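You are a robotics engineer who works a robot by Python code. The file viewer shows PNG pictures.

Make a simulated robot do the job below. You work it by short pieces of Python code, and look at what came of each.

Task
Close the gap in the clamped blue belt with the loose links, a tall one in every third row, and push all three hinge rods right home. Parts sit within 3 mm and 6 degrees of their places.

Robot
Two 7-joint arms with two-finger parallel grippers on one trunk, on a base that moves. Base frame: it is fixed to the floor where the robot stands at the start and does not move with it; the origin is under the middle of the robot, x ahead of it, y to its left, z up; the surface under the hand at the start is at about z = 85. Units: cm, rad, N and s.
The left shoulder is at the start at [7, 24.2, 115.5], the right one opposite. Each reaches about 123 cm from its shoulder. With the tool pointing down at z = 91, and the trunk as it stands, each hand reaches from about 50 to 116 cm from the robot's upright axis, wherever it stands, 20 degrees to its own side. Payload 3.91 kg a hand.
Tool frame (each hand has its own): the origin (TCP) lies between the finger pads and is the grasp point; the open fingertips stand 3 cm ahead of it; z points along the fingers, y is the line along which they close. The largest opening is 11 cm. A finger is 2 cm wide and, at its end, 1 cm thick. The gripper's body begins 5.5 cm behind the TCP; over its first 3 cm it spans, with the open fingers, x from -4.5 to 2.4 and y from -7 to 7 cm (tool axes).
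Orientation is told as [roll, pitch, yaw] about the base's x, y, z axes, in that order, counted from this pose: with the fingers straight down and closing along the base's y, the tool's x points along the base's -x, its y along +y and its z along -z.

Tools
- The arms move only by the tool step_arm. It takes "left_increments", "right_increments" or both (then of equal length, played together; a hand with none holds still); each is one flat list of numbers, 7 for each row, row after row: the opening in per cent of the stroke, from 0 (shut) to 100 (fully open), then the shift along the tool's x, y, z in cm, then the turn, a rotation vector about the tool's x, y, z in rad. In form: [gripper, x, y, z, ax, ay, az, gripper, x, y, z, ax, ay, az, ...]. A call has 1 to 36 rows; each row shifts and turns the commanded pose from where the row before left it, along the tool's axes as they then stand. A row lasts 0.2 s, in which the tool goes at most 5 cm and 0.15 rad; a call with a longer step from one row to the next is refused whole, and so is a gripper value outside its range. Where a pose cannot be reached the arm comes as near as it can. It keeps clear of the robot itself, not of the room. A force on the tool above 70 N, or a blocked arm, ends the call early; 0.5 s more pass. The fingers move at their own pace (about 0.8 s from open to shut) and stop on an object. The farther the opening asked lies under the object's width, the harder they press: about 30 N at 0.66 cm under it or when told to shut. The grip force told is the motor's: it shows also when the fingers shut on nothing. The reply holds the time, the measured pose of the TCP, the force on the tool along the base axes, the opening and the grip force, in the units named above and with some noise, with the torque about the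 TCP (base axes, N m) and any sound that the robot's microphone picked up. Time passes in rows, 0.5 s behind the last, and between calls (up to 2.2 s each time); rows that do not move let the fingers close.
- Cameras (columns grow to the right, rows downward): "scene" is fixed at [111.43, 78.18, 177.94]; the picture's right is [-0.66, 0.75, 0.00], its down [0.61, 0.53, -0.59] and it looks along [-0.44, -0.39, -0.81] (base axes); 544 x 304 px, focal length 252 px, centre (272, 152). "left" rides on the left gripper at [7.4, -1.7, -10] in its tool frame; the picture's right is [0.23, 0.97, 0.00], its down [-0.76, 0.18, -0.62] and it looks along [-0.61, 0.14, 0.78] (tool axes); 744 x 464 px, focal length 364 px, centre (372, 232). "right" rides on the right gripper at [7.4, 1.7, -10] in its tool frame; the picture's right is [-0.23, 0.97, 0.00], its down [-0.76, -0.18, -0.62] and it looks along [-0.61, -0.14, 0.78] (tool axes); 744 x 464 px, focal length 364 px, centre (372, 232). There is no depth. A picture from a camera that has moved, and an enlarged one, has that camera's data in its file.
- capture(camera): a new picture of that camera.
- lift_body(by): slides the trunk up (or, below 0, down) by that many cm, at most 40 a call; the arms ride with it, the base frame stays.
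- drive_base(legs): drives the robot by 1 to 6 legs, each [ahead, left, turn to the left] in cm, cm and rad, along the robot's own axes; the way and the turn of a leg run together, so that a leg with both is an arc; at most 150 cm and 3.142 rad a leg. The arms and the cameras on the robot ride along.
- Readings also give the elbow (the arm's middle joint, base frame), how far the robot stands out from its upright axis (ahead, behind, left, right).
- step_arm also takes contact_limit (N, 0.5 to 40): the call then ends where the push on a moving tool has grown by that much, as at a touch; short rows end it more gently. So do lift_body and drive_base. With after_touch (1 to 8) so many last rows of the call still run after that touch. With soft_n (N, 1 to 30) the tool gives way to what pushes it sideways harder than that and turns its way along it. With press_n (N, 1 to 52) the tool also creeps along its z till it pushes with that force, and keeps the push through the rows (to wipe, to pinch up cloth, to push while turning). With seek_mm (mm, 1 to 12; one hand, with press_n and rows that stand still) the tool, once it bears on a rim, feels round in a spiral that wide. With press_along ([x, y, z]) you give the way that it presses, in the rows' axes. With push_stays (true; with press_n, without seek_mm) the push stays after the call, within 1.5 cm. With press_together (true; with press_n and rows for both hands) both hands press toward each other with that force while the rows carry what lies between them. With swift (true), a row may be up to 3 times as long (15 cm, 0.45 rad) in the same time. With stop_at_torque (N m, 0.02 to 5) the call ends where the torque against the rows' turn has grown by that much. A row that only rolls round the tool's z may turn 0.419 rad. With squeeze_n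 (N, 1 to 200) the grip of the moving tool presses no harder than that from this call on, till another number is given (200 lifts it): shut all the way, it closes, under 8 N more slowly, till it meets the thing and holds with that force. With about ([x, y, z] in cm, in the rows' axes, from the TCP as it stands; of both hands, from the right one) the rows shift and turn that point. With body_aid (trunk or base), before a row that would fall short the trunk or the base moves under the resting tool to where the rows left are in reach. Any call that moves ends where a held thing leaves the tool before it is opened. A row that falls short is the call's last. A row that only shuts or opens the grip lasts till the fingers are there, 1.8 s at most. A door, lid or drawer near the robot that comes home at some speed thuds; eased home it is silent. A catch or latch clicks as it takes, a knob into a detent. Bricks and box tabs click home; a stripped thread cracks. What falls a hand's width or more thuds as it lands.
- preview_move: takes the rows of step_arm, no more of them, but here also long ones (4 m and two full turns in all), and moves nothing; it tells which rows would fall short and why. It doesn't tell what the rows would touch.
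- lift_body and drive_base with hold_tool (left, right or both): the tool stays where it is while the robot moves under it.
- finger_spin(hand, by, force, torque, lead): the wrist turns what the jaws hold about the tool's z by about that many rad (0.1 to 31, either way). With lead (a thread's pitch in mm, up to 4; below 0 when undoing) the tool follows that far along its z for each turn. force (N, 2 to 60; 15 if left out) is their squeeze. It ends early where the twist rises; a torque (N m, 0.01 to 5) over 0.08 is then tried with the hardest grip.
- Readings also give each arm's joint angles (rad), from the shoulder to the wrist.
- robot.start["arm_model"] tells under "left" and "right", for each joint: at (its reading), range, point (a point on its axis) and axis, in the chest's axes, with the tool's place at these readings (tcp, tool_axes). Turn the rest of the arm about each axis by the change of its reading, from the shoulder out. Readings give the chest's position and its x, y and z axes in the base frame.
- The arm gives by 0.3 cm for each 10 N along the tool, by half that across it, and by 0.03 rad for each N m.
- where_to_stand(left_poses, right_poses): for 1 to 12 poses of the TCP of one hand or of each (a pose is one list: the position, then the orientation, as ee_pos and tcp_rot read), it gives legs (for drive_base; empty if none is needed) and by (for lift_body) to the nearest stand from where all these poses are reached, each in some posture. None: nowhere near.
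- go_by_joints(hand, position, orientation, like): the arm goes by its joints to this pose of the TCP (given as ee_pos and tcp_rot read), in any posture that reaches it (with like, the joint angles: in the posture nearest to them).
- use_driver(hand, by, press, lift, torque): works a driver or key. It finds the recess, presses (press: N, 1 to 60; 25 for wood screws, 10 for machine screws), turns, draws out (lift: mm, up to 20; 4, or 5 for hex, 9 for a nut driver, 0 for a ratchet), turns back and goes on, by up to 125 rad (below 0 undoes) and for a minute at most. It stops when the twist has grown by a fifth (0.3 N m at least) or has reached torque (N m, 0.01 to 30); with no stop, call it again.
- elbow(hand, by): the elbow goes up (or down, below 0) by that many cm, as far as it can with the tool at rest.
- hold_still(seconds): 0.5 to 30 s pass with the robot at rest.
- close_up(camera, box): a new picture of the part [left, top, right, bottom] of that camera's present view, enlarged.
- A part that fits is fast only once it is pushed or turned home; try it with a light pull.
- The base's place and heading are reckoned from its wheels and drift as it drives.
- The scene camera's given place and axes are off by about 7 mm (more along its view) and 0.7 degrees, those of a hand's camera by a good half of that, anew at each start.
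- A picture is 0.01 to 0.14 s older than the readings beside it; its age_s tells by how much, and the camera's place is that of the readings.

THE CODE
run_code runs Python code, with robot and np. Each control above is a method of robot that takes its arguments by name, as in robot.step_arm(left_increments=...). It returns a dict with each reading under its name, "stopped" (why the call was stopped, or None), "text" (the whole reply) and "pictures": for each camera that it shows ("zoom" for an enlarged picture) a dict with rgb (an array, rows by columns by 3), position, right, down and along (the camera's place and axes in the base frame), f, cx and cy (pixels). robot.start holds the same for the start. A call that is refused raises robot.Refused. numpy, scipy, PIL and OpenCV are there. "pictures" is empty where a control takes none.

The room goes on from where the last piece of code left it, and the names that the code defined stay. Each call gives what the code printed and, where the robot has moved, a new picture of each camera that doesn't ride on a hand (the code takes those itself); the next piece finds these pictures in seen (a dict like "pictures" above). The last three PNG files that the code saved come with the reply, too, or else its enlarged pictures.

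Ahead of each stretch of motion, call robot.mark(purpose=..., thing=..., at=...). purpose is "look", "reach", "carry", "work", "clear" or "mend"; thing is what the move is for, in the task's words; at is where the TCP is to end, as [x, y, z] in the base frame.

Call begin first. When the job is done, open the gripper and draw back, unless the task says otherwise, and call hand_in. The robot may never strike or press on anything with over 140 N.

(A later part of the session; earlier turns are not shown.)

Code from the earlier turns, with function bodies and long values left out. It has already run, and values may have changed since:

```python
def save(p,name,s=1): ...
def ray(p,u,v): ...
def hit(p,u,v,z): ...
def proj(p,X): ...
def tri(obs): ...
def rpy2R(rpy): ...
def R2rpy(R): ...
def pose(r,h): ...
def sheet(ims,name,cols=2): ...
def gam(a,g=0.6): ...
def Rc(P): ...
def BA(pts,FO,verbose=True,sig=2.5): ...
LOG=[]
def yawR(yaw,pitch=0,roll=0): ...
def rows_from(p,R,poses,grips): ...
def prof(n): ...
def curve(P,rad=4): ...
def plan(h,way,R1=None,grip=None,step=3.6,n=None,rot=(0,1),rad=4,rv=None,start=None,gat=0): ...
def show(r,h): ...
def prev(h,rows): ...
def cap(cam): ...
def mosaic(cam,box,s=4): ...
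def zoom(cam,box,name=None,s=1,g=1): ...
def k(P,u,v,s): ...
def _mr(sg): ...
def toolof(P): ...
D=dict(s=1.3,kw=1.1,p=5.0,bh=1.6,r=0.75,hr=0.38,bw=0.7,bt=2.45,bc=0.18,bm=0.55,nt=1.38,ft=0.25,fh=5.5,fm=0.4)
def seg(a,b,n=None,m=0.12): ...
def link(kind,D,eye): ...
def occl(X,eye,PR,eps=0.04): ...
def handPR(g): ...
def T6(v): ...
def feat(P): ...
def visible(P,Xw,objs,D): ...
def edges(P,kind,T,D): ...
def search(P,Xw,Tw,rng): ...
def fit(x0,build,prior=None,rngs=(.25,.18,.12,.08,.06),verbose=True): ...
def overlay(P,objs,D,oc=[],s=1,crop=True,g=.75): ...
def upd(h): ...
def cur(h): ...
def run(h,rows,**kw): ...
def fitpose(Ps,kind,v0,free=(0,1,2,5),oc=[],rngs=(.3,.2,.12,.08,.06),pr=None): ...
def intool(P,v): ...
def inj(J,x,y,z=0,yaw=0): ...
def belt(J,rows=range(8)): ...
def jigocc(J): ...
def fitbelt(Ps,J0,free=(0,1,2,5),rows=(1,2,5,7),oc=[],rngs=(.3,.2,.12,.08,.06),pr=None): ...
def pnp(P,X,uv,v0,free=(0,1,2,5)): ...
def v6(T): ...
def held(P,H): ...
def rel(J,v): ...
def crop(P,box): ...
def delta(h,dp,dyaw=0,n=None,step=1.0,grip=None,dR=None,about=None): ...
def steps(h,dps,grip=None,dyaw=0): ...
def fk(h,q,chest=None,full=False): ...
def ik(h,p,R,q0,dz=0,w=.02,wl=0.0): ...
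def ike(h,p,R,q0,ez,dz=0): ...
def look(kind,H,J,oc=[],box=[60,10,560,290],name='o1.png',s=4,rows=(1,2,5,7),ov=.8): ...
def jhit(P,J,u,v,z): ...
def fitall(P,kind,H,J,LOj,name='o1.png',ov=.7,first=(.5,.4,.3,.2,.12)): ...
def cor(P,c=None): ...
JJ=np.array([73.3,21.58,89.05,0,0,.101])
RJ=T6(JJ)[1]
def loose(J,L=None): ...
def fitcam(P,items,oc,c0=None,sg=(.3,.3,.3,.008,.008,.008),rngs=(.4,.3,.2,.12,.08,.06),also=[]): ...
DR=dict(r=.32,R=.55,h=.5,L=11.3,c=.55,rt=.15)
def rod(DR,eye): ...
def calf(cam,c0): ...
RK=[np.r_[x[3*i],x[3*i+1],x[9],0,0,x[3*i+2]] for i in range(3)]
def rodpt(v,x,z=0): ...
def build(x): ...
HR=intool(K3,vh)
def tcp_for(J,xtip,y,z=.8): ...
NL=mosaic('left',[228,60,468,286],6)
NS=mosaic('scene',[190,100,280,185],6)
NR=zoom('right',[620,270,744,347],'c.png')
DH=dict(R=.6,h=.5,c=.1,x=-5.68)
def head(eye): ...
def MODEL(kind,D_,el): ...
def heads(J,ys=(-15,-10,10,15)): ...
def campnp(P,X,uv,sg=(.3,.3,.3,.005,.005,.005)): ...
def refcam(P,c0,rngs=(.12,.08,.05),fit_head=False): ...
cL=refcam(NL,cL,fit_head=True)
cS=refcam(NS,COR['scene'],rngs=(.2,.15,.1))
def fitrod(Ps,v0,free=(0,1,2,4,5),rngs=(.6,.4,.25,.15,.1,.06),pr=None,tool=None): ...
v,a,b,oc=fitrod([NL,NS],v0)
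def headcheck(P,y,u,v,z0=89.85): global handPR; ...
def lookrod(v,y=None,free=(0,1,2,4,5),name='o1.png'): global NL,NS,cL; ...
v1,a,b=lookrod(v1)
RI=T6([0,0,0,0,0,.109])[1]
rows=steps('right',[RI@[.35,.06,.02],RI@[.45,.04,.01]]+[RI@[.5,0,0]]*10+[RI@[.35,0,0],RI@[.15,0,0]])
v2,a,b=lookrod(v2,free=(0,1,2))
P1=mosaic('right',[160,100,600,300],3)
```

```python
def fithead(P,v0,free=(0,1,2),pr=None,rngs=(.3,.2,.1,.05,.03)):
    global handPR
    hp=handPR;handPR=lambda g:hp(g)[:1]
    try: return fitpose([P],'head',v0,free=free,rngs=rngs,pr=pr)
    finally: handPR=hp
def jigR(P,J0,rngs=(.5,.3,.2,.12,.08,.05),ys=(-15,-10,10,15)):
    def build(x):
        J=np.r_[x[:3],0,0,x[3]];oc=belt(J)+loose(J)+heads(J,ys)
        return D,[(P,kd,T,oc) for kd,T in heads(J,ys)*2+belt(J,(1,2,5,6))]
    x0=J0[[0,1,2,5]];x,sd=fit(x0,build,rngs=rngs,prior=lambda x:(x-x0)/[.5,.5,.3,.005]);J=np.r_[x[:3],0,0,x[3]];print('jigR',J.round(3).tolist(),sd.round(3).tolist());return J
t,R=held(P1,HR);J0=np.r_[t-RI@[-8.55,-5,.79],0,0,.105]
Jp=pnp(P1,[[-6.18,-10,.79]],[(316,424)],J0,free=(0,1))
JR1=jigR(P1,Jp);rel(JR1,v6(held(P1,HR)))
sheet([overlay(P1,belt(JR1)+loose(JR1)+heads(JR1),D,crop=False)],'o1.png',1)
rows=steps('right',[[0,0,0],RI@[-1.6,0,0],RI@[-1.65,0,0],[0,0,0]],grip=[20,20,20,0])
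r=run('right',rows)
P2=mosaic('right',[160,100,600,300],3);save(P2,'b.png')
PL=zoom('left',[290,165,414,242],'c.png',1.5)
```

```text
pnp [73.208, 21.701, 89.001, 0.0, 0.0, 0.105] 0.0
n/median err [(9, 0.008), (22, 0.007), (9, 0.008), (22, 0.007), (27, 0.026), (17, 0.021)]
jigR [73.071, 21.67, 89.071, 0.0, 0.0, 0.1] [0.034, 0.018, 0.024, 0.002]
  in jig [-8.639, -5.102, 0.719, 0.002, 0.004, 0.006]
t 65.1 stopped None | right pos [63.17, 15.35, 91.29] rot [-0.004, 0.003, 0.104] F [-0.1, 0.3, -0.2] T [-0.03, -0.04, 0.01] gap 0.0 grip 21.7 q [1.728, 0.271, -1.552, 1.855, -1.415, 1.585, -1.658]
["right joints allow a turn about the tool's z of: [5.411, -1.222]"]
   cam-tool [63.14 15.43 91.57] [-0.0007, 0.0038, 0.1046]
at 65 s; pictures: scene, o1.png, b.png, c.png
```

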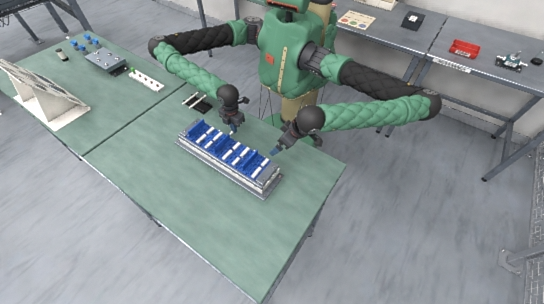

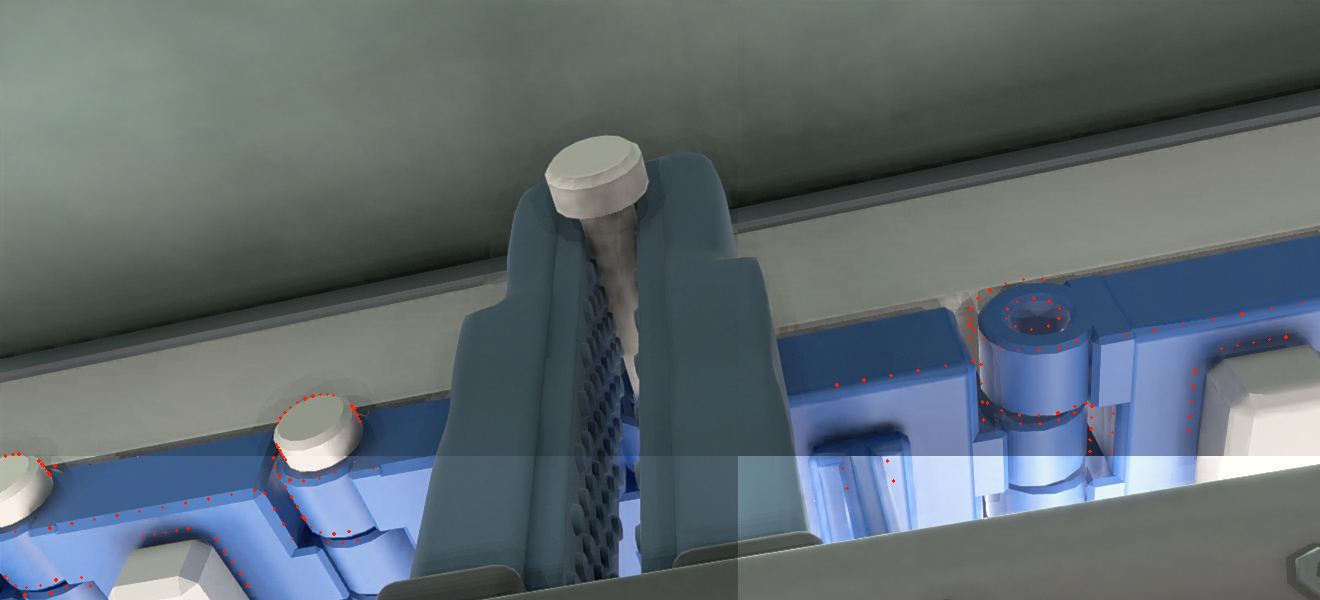

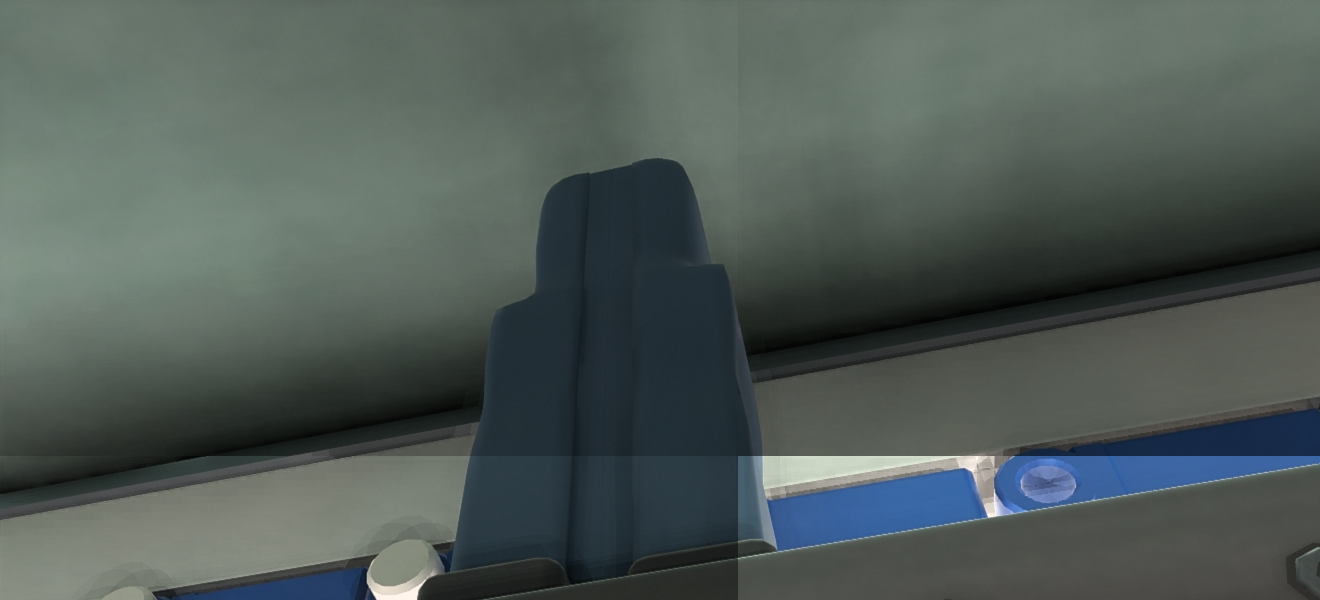

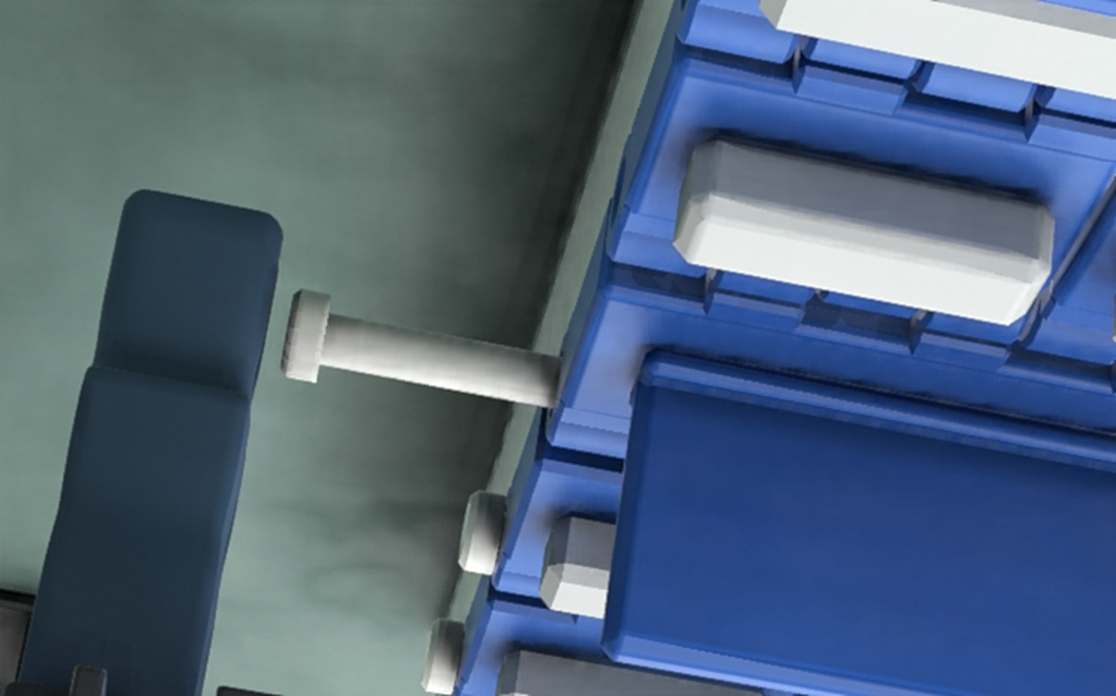

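```python
rows=steps('right',[RI@[.4,0.03,0]]+[RI@[.5,0,0]]*4+[RI@[.3,0,0]]+[RI@[.17,0,0]]*5)
r=run('right',rows,contact_limit=12)
def lookhead(y,name='o1.png'):
    global cL,NL
    NL=mosaic('left',[280,60,468,286],6);cL=refcam(NL,cL,rngs=(.2,.12,.08,.05))
    v=fithead(NL,v6(inj(JJ,-5.72,y,.78)),free=(0,2),rngs=(.3,.2,.1,.05));o=rel(JJ,v)
    c=proj(cor(NL),v[:3]).astype(int);q=crop(NL,(max(0,c[0]-250),c[1]-170,c[0]+250,min(1356,c[1]+200)))
    sheet([overlay(q,[('head',T6(v))],D,s=2.5,g=.9,crop=False)],name,1);return o
o=lookhead(-5)
```

```text
t 67.7 stopped None | right pos [66.63, 15.75, 91.34] rot [-0.004, 0.003, 0.104] F [0.5, 0.1, 0.1] T [0.01, -0.03, 0.01] gap 0.0 grip 21.1 q [1.721, 0.258, -1.553, 1.778, -1.424, 1.592, -1.723]
["right joints allow a turn about the tool's z of: [5.411, -1.222]"]
   cam-tool [66.45 15.77 91.47] [-0.0012, 0.0045, 0.1047]
cam [0.434, -0.1977, 1.5365, 0.0013, -0.0069, 0.0003]
n/median err [(21, 0.006)]
head [68.258, 16.029, 89.773, 0.0, 0.0, 0.101] sd [0.008, 0.009]
  in jig [-5.576, -5.015, 0.723, 0.0, 0.0, 0.0]
at 68 s; pictures: scene, o1.png
```

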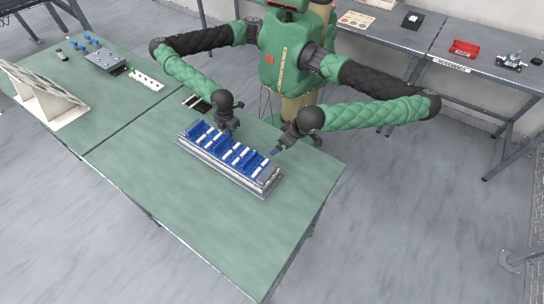

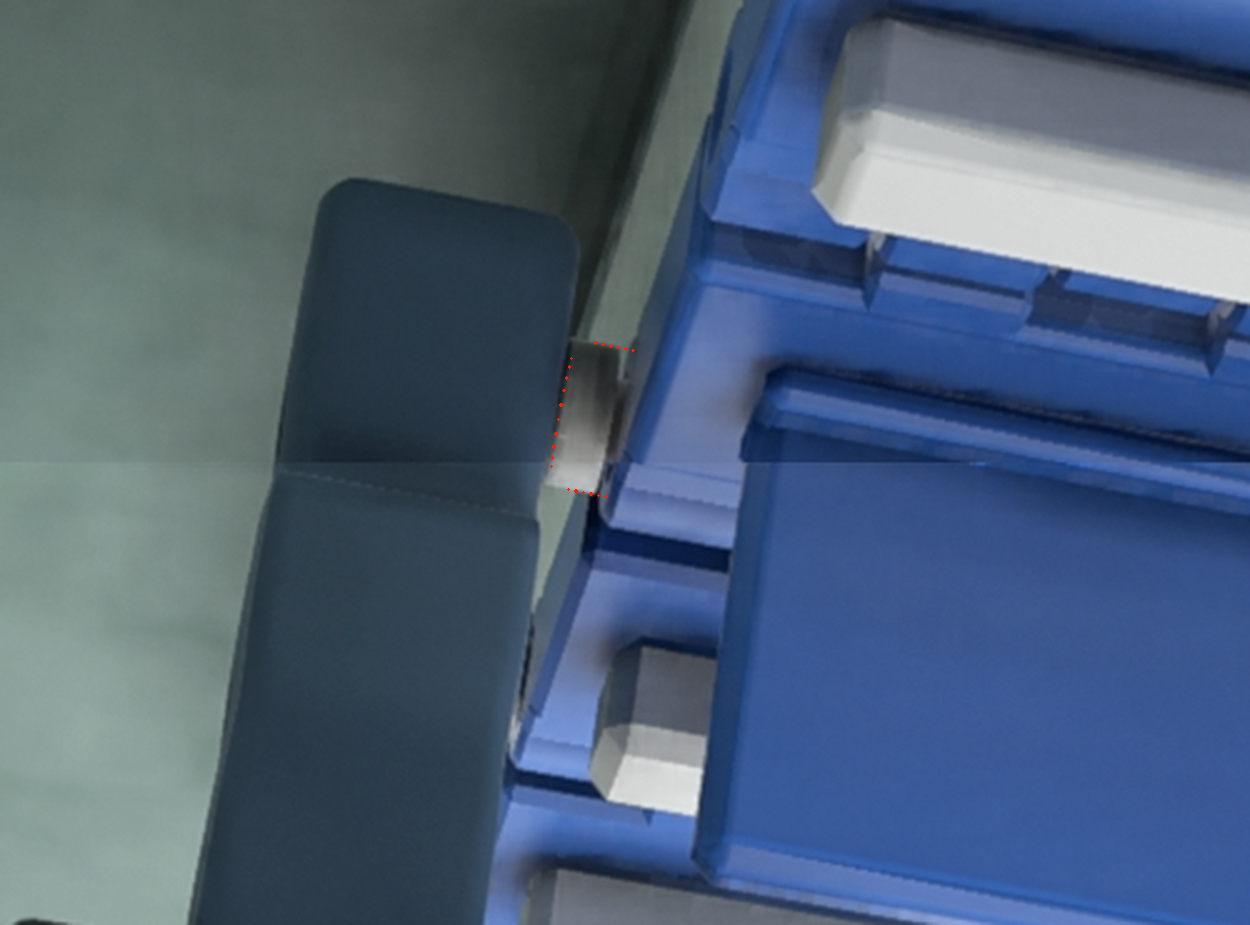

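```python
r=run('right',steps('right',[RI@[.11,0,0]]*5),contact_limit=7)
o=lookhead(-5)
```

```text
t 69.0 stopped stopped in row 4 (right hand): the force on the tool changed by as much as was asked; the commanded pose now lies on the row's line, as far along as the tool got | right pos [66.65, 15.63, 91.25] rot [-0.004, 0.005, 0.104] F [-2.4, -0.1, 0.1] T [-0.01, 0.03, 0.01] gap 0.0 grip 21.5 q [1.719, 0.257, -1.553, 1.775, -1.424, 1.593, -1.724]
["right joints allow a turn about the tool's z of: [5.411, -1.222]", "stopped in row 4 (right hand): the force on the tool changed by as much as was asked; the commanded pose now lies on the row's line, as far along as the tool got"]
   cam-tool [66.64 15.85 91.45] [-0.0005, 0.0058, 0.1021]
cam [0.4394, -0.1795, 1.5225, 0.0016, -0.007, 0.0003]
n/median err [(21, 0.011)]
head [68.323, 16.029, 89.761, 0.0, 0.0, 0.101] sd [0.01, 0.009]
  in jig [-5.512, -5.021, 0.711, 0.0, 0.0, 0.0]
at 69 s; pictures: scene, o1.png
```

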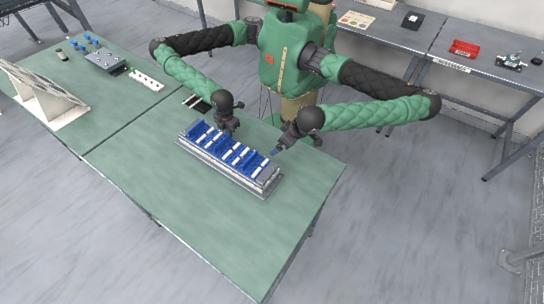

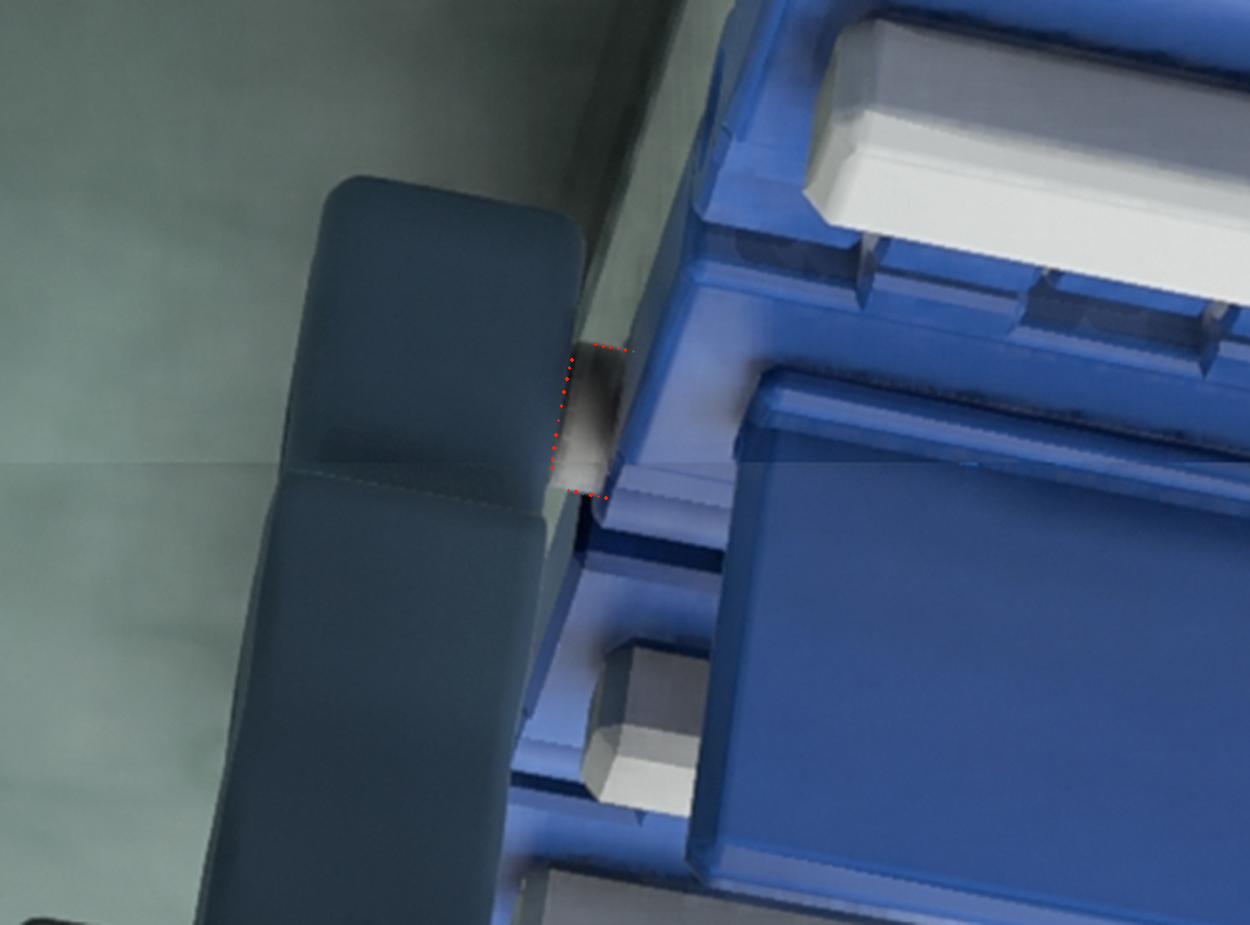

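```python
RK[1]=np.array([55.08,-15.31,87.4,0,0,.102]);RK[2]=np.array([55.58,-20.27,87.4,0,0,.105])
def reach_rod(i,name):
    g=rodpt(RK[i],1.33,1.6);p,R=cur('right')
    robot.mark(purpose='reach',thing=name,at=[float(a_) for a_ in g])
    rows=plan('right',[p+RI@[-4,0,.5],[g[0]+.8,g[1]+7,95],[g[0],g[1],94.5],[g[0],g[1],92.0]],yawR(.102),grip=25,step=3.6,rad=3,gat=.06)
    prev('right',rows);r=run('right',rows)
    P=mosaic('right',[200,60,470,300],4)
    v=fitpose([P],'rod',RK[i],free=(0,1,5),rngs=(.5,.4,.3,.2,.1,.06));intool(P,v)
    sheet([overlay(P,[('rod',T6(v))],D,g=1.1,crop=False)],'o1.png',1);return v
vr2=reach_rod(1,'second hinge rod')
NL=mosaic('left',[300,60,520,286],6);cL=refcam(NL,cL,rngs=(.3,.2,.12,.08,.05));save(NL,'a.png')
v=fithead(NL,v6(inj(JJ,-5.6,-5,.75)),free=(0,2));o=rel(JJ,v)
```

```text
14 rows: every row is in reach
t 72.4 stopped None | right pos [56.37, -15.43, 91.77] rot [-0.004, -0.01, 0.104] F [0.2, 0.3, 0.2] T [-0.06, -0.01, -0.01] gap 2.79 grip 0.1 q [1.712, 0.89, -1.504, 2.283, -1.403, 1.642, -1.845]
["right joints allow a turn about the tool's z of: [4.887, -1.047]"]
   cam-tool [ 56.34 -15.3   91.92] [-0.0031, -0.0049, 0.1037]
n/median err [(107, 0.004)]
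rod [55.018, -15.377, 87.4, 0.0, 0.0, 0.101] sd [0.005, 0.004, 0.001]
  in tool [1.345, 0.071, 4.515] rot [0.0031, 0.0049, -0.0028]
cam [0.3335, -0.2998, 1.6268, -0.0007, -0.0039, 0.0017]
n/median err [(22, 0.004)]
head [68.239, 16.041, 89.751, 0.0, 0.0, 0.101] sd [0.007, 0.007]
  in jig [-5.594, -5.001, 0.701, 0.0, 0.0, 0.0]
at 72 s; pictures: scene, o1.png, a.png
```

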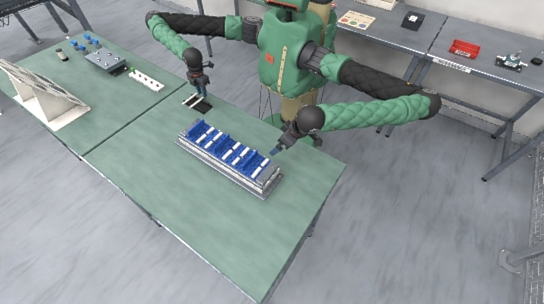

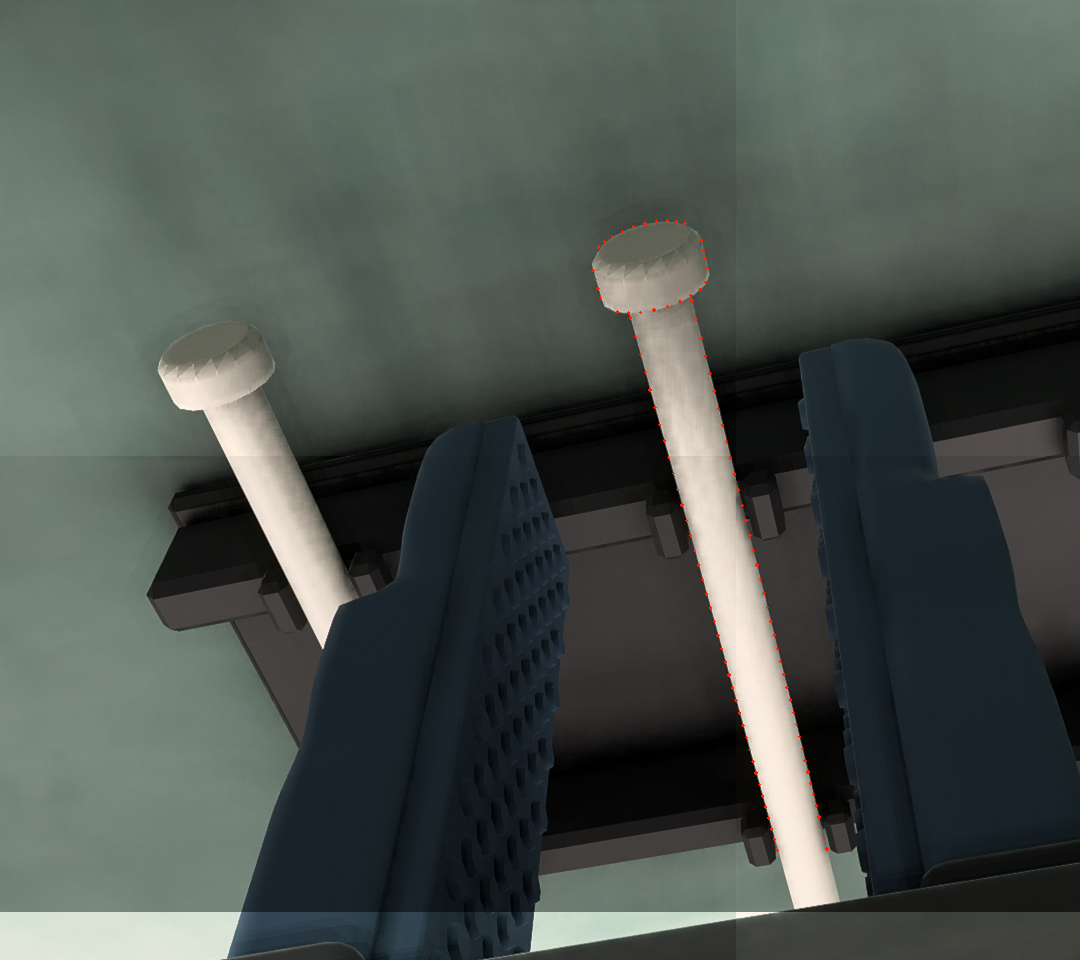

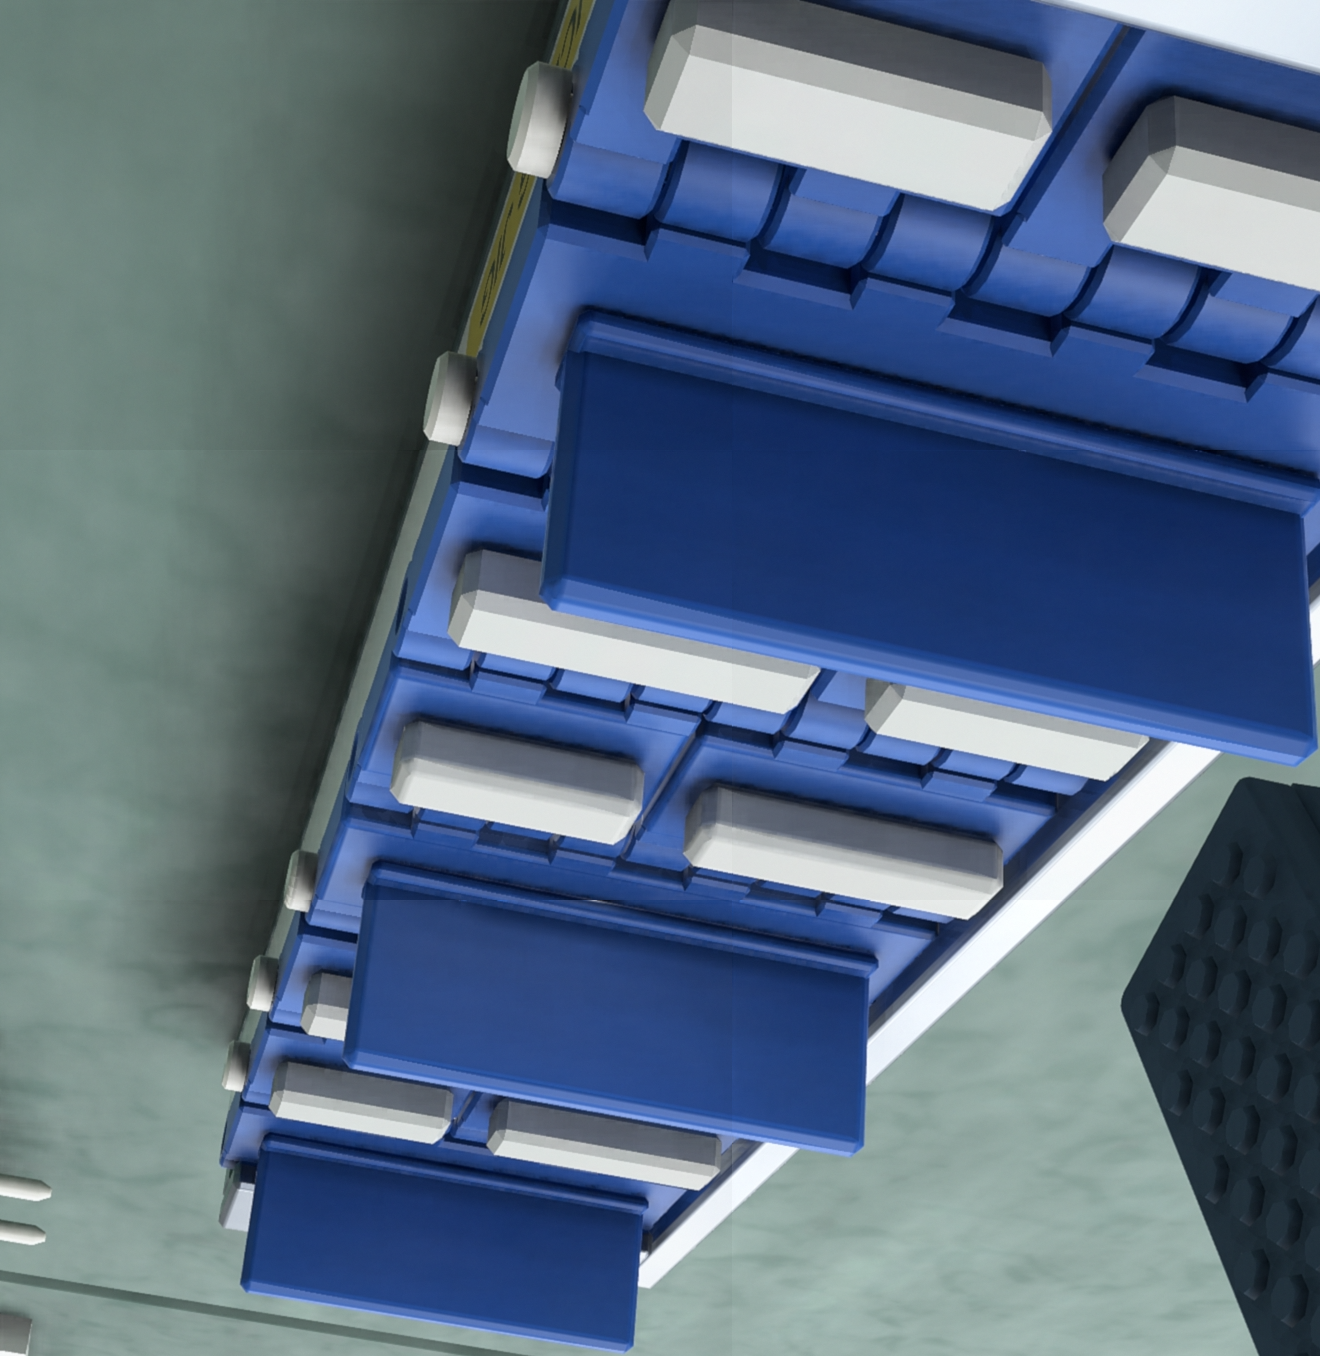

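```python
def grip_rod(v):
    g=rodpt(v,1.34,1.63);p,R=cur('right');d=g-p
    rows=steps('right',[[d[0],d[1],d[2]*.3],[0,0,d[2]*.45],[0,0,d[2]*.25],[0,0,0],[0,0,0]],grip=[25,25,25,0,0])
    r=run('right',rows)
    P=mosaic('right',[200,60,470,300],4)
    vv=fitpose([P],'rod',v,free=(0,1),rngs=(.4,.3,.2,.1,.06));H=intool(P,vv)
    sheet([overlay(P,[('rod',T6(vv))],D,g=1.0,crop=False)],'o1.png',1);return H
HR1=HR
HR=grip_rod(vr2)
```

```text
t 74.3 stopped None | right pos [56.46, -15.32, 88.88] rot [-0.006, -0.008, 0.103] F [-0.2, 0.4, 0.9] T [0.01, 0.01, 0.0] gap 0.54 grip 29.8 q [1.693, 0.89, -1.543, 2.29, -1.445, 1.611, -1.843]
["right joints allow a turn about the tool's z of: [4.887, -1.047]"]
   cam-tool [ 56.46 -15.19  88.94] [-0.0032, -0.0049, 0.1044]
n/median err [(28, 0.002)]
rod [55.129, -15.352, 87.4, 0.0, 0.0, 0.101] sd [0.006, 0.007]
  in tool [1.348, -0.016, 1.535] rot [0.0032, 0.0049, -0.0036]
at 74 s; pictures: scene, o1.png
```

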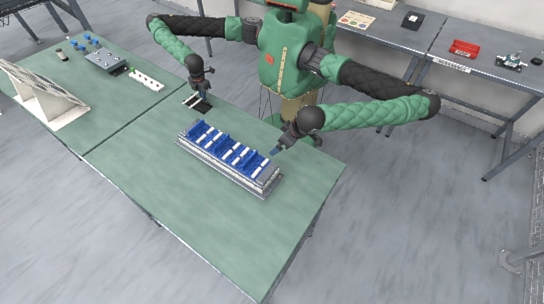

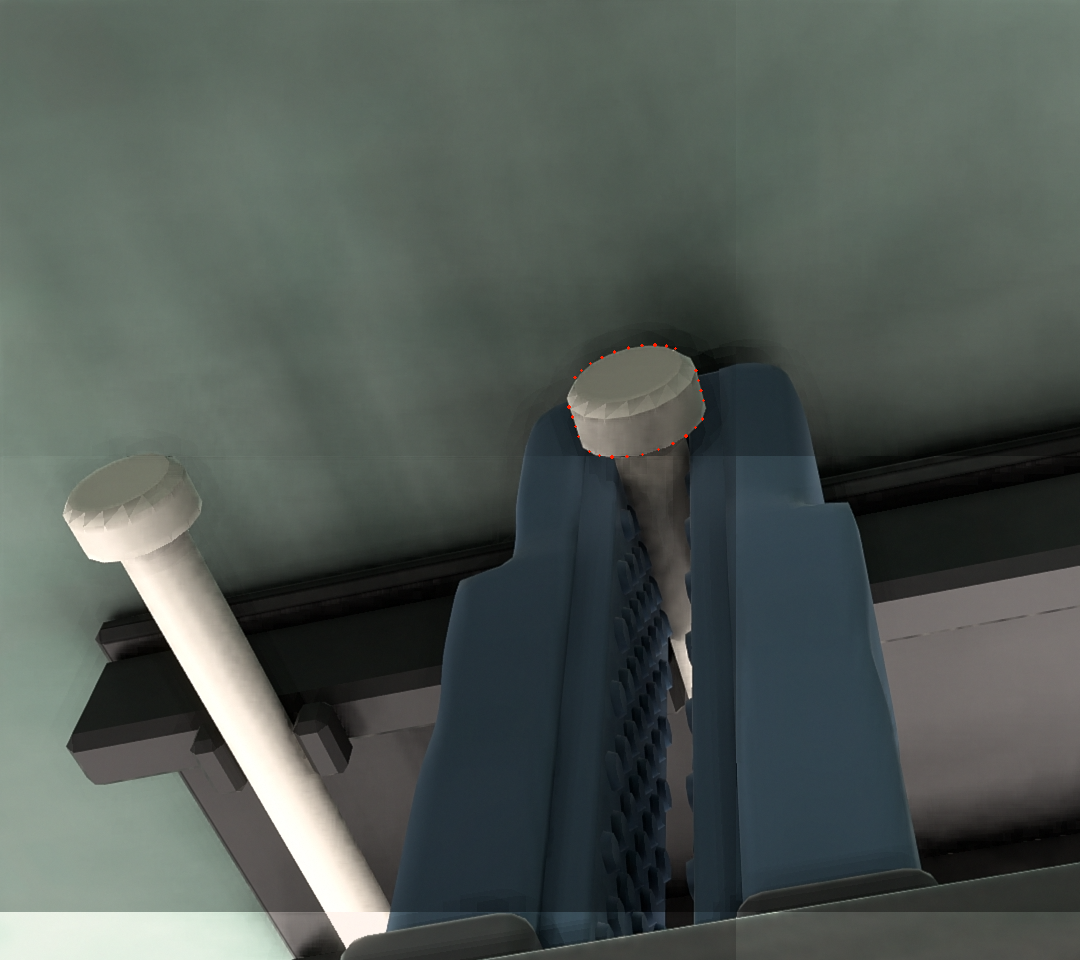

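```python
def carry_rod(y,name):
    base=np.array([60.15,15.17,91.42-1.64+HR[0][2]])
    pt=base+RI@[-3.6,y+5,0];p,R=cur('right');print(pt)
    robot.mark(purpose='carry',thing=name,at=[float(a_) for a_ in pt])
    rp=R2rpy(R)
    rows=plan('right',[[p[0],p[1],93.0],pt+RI@[-2.3,-2,.8],pt],yawR(.102,rp[1]-.003,0),step=3.4,rad=3)
    prev('right',rows);r=run('right',rows)
def lookrod(v,free=(0,1,2,4,5),name='o1.png',rngs=(.6,.4,.25,.15,.1,.06)):
    global cL,NL,NS
    NL=mosaic('left',[205,60,468,286],6);NS=mosaic('scene',[190,100,290,185],6);NS['c']=cS
    cL=refcam(NL,cL,rngs=(.3,.2,.12,.08,.05))
    v,a,b,oc=fitrod([NL,NS],v,free=free,rngs=rngs)
    sheet([overlay(crop(NL,(0,250,1250,1000)),[('rod',T6(v))]+heads(JJ),D,oc,s=1.1,g=1.,crop=False),overlay(crop(NS,(200,100,600,380)),[('rod',T6(v))]+heads(JJ),D,oc,s=3,g=1.,crop=False)],name,1)
    return v,a,b
carry_rod(5,'second hinge rod')
v,a,b=lookrod(v6(inj(JJ,-6.95-DR['L'],5,.78)))
```

```text
[55.48 24.72 91.32]
17 rows: every row is in reach
t 78.2 stopped None | right pos [55.77, 24.57, 91.35] rot [0.004, -0.008, 0.106] F [0.8, -1.1, 0.5] T [-0.02, -0.01, 0.02] gap 0.52 grip 29.7 q [1.742, 0.098, -1.539, 1.854, -1.41, 1.562, -1.487]
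["right joints allow a turn about the tool's z of: [5.061, -1.396]"]
   cam-tool [55.65 24.67 91.52] [0.005, -0.0053, 0.1053]
cam [0.3276, -0.2783, 1.6166, -0.0002, -0.0038, 0.0022]
n/median err [(88, 0.01), (92, 0.019)]
rod [54.557, 24.614, 90.113, 0.0, 0.001, 0.101] sd [0.009, 0.031, 0.026, 0.003, 0.004]
   head [-18.342, 4.908, 1.063] tip [-6.892, 4.905, 1.052]
at 78 s; pictures: scene, o1.png
```

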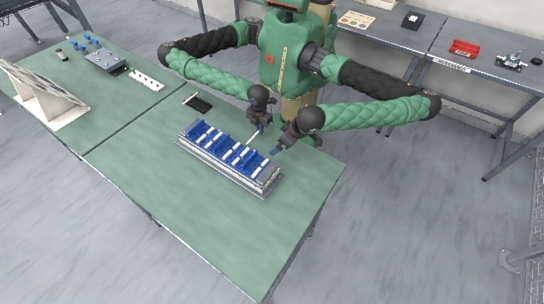

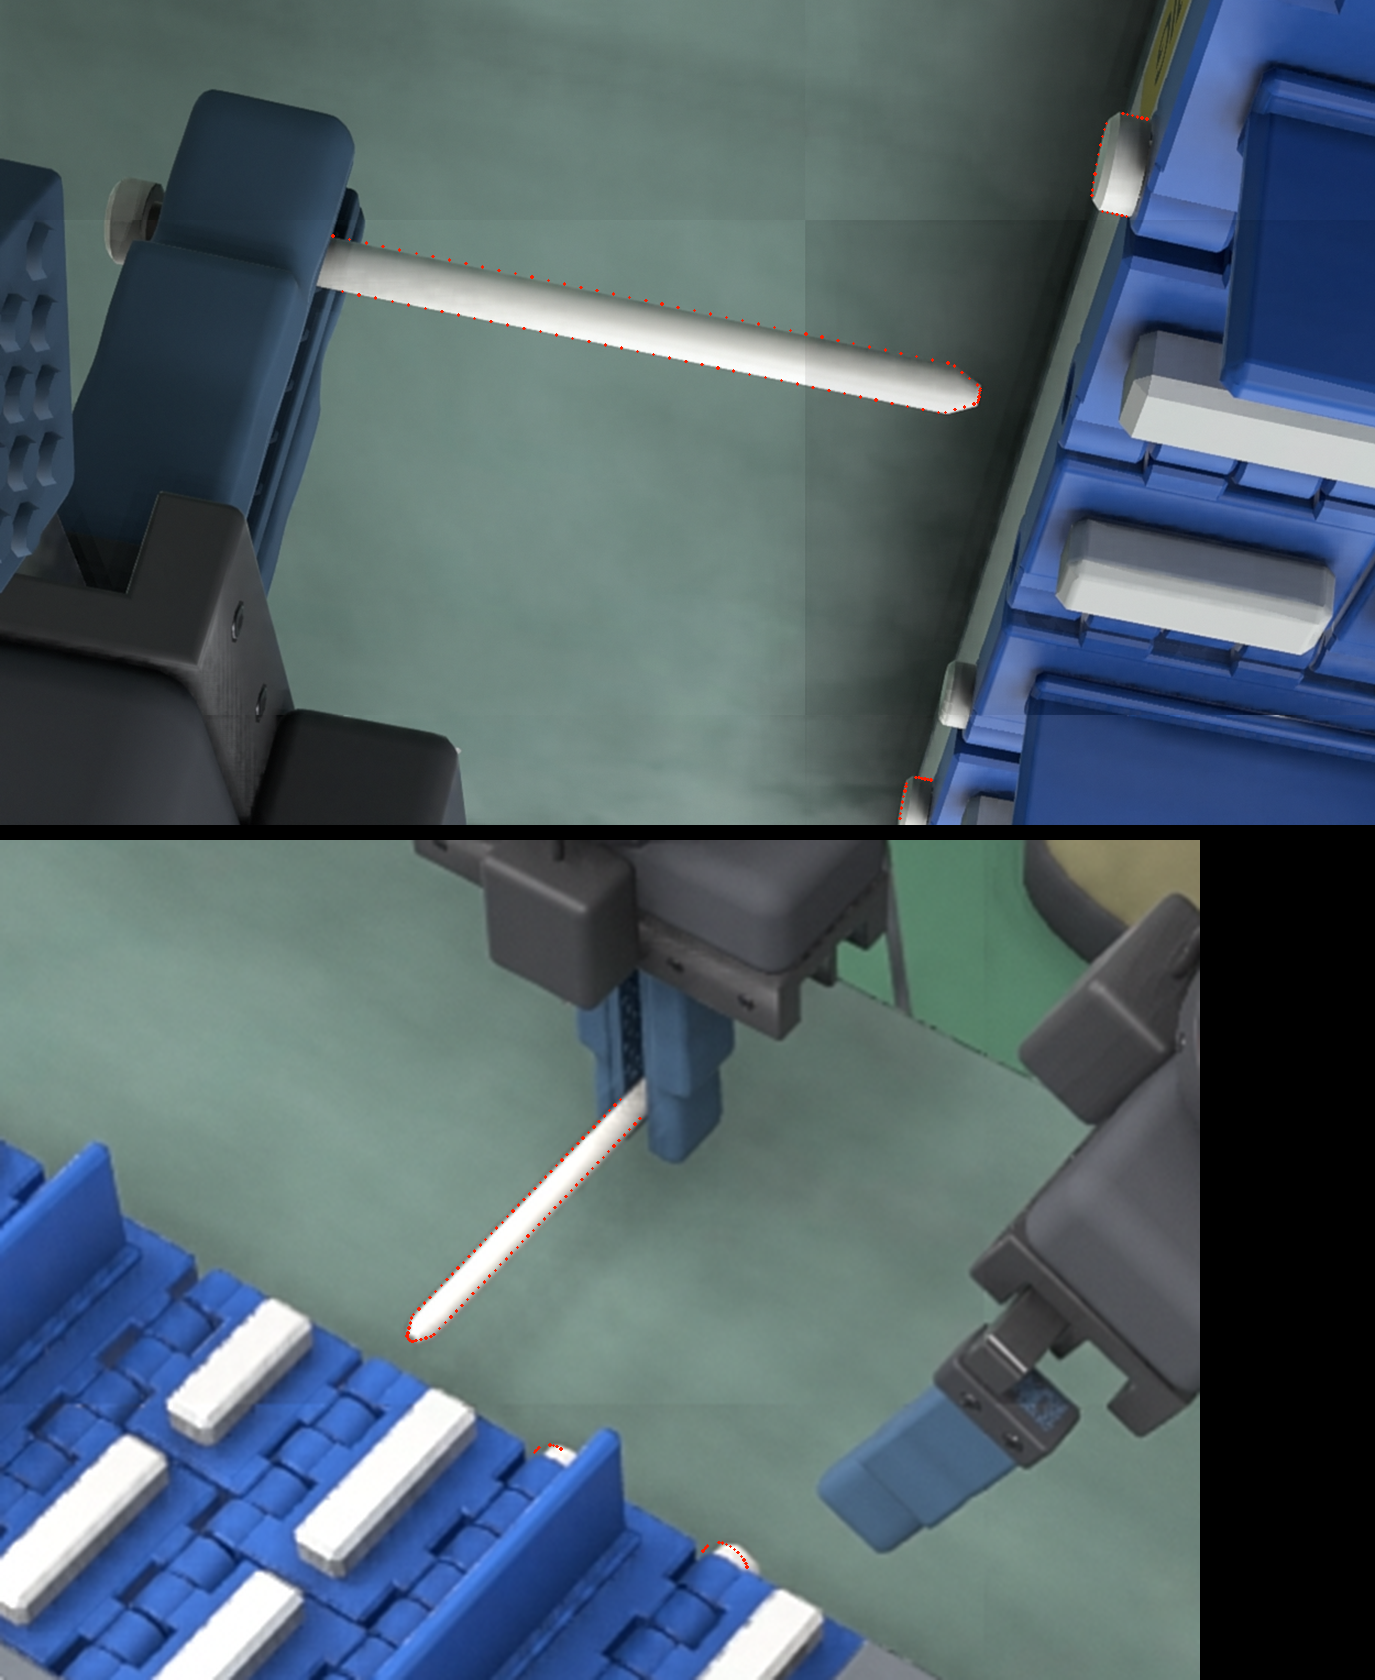

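```python
robot.mark(purpose='work',thing='second hinge rod',at=[float(a_) for a_ in cur('right')[0]+RI@[10,0,0]])
rows=steps('right',[RI@[.35,.1,-.15],RI@[.45,.05,-.1]]+[RI@[.22,0,0]]*5+[RI@[.3,0,0]]*5)
r=run('right',rows,contact_limit=6)
v1=v.copy();v1[:3]+=RJ@[3.4,.1,-.25]
v1,a,b=lookrod(v1,rngs=(.3,.2,.1,.06))
```

```text
t 81.0 stopped None | right pos [58.94, 25.09, 91.15] rot [0.004, -0.01, 0.108] F [-0.4, 1.3, 0.9] T [0.06, -0.03, 0.12] gap 0.54 grip 29.3 q [1.733, 0.093, -1.545, 1.785, -1.421, 1.567, -1.552]
["right joints allow a turn about the tool's z of: [5.061, -1.396]"]
   cam-tool [58.87 25.25 91.43] [0.0039, -0.0046, 0.1074]
cam [0.3381, -0.2897, 1.6317, -0.0005, -0.0041, 0.0024]
n/median err [(72, 0.011), (60, 0.021)]
rod [57.959, 25.195, 89.919, 0.0, 0.004, 0.102] sd [0.009, 0.044, 0.034, 0.006, 0.007]
   head [-14.899, 5.144, 0.869] tip [-3.449, 5.156, 0.822]
at 81 s; pictures: scene, o1.png
```

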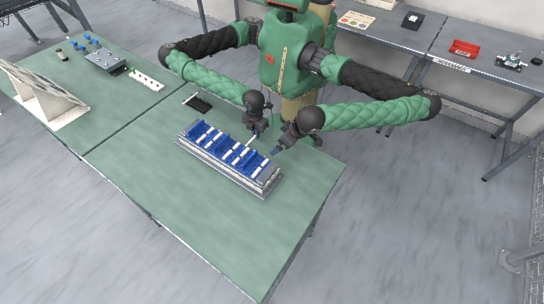

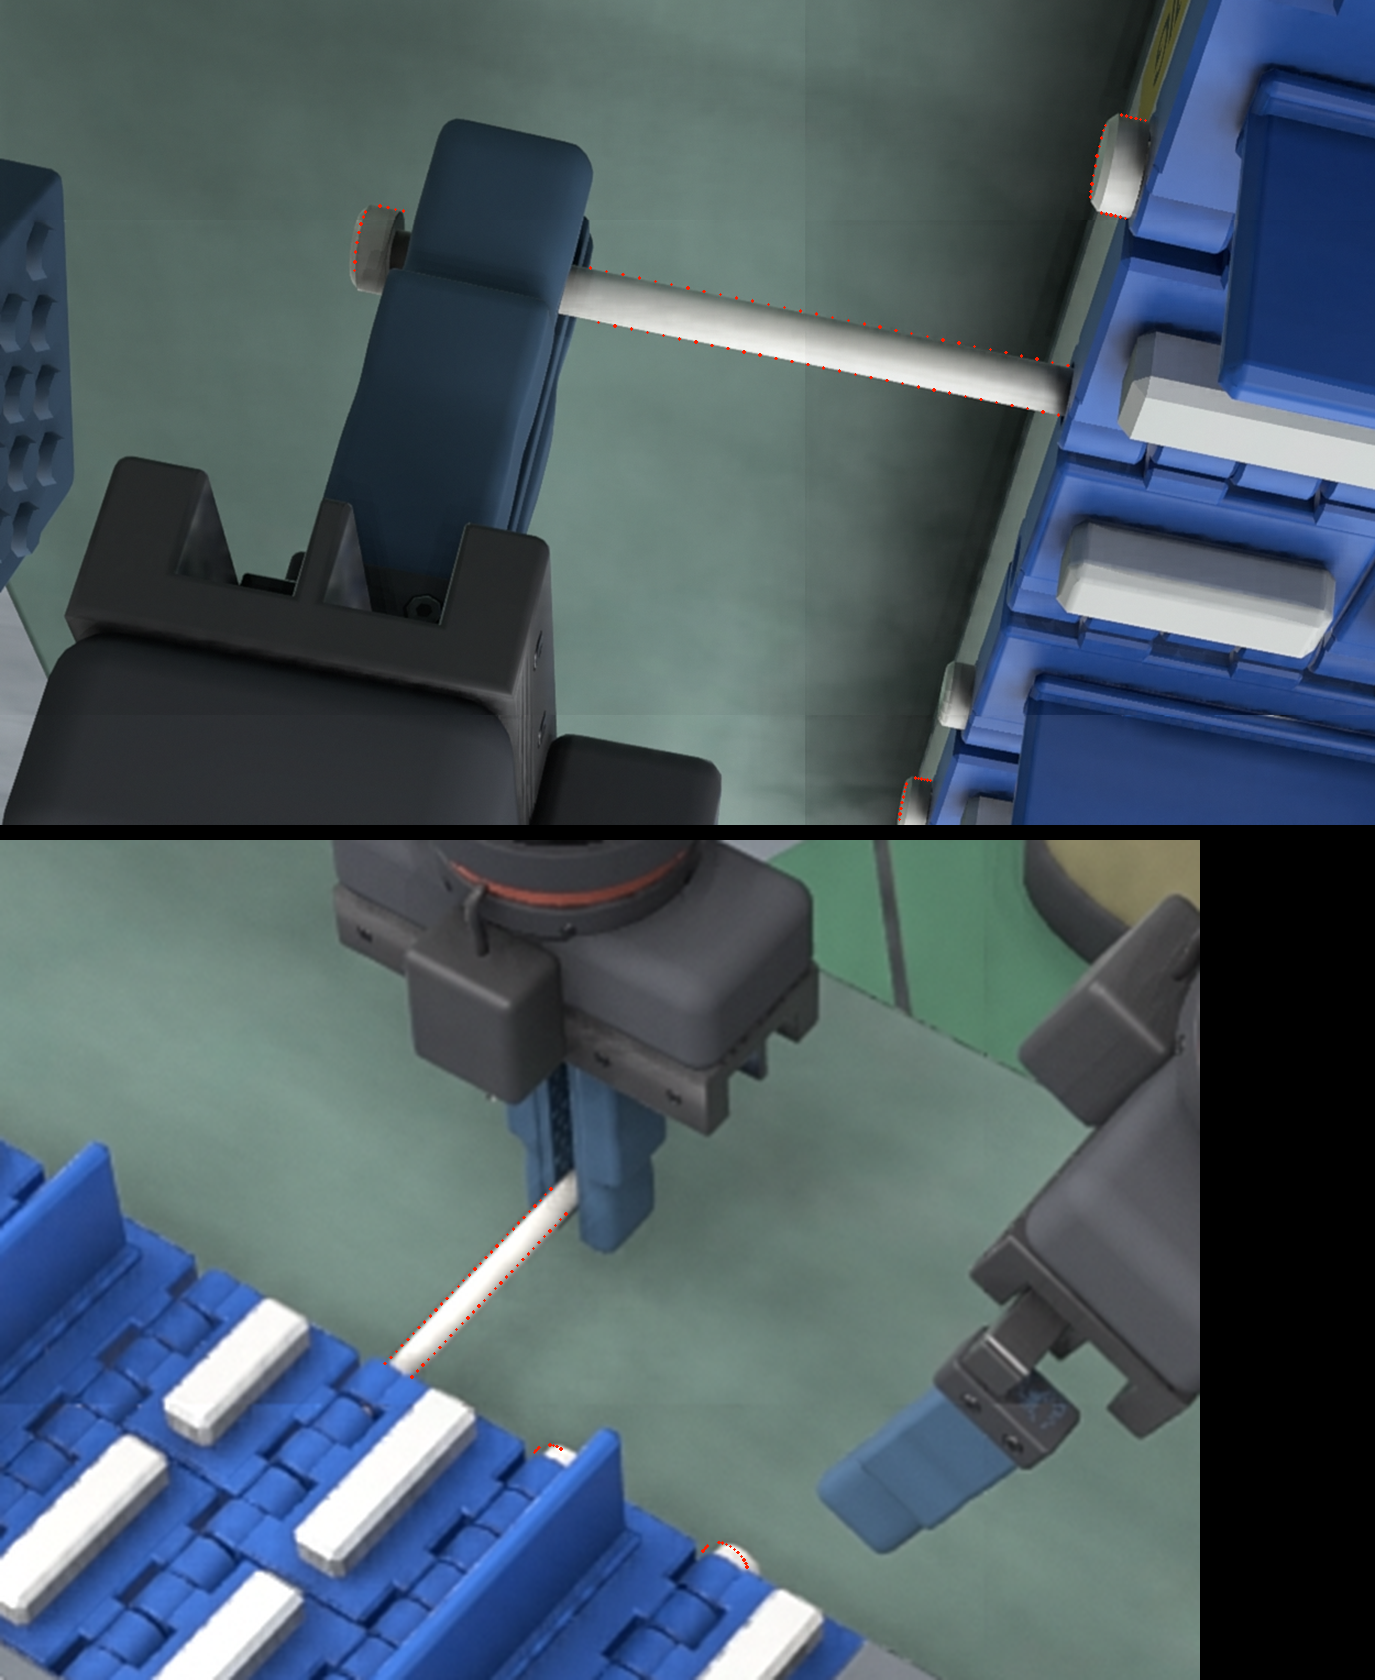

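```python
rows=steps('right',[RI@[.35,.05,0],RI@[.45,.04,0]]+[RI@[.45,0,0]]*11+[RI@[.4,0,0],RI@[.25,0,0]])
r=run('right',rows,contact_limit=10)
P1=mosaic('right',[160,100,600,300],3);save(P1,'b.png')
PL=zoom('left',[290,120,414,197],'c.png',1.5)
```

```text
t 84.6 stopped None | right pos [65.46, 26.01, 91.13] rot [0.004, -0.008, 0.106] F [-0.2, 0.3, 0.2] T [-0.01, -0.02, 0.03] gap 0.54 grip 30.2 q [1.723, 0.075, -1.55, 1.641, -1.433, 1.581, -1.677]
["right joints allow a turn about the tool's z of: [5.236, -1.222]"]
   cam-tool [65.46 26.08 91.28] [0.0045, -0.0036, 0.1053]
at 85 s; pictures: scene, b.png, c.png
```

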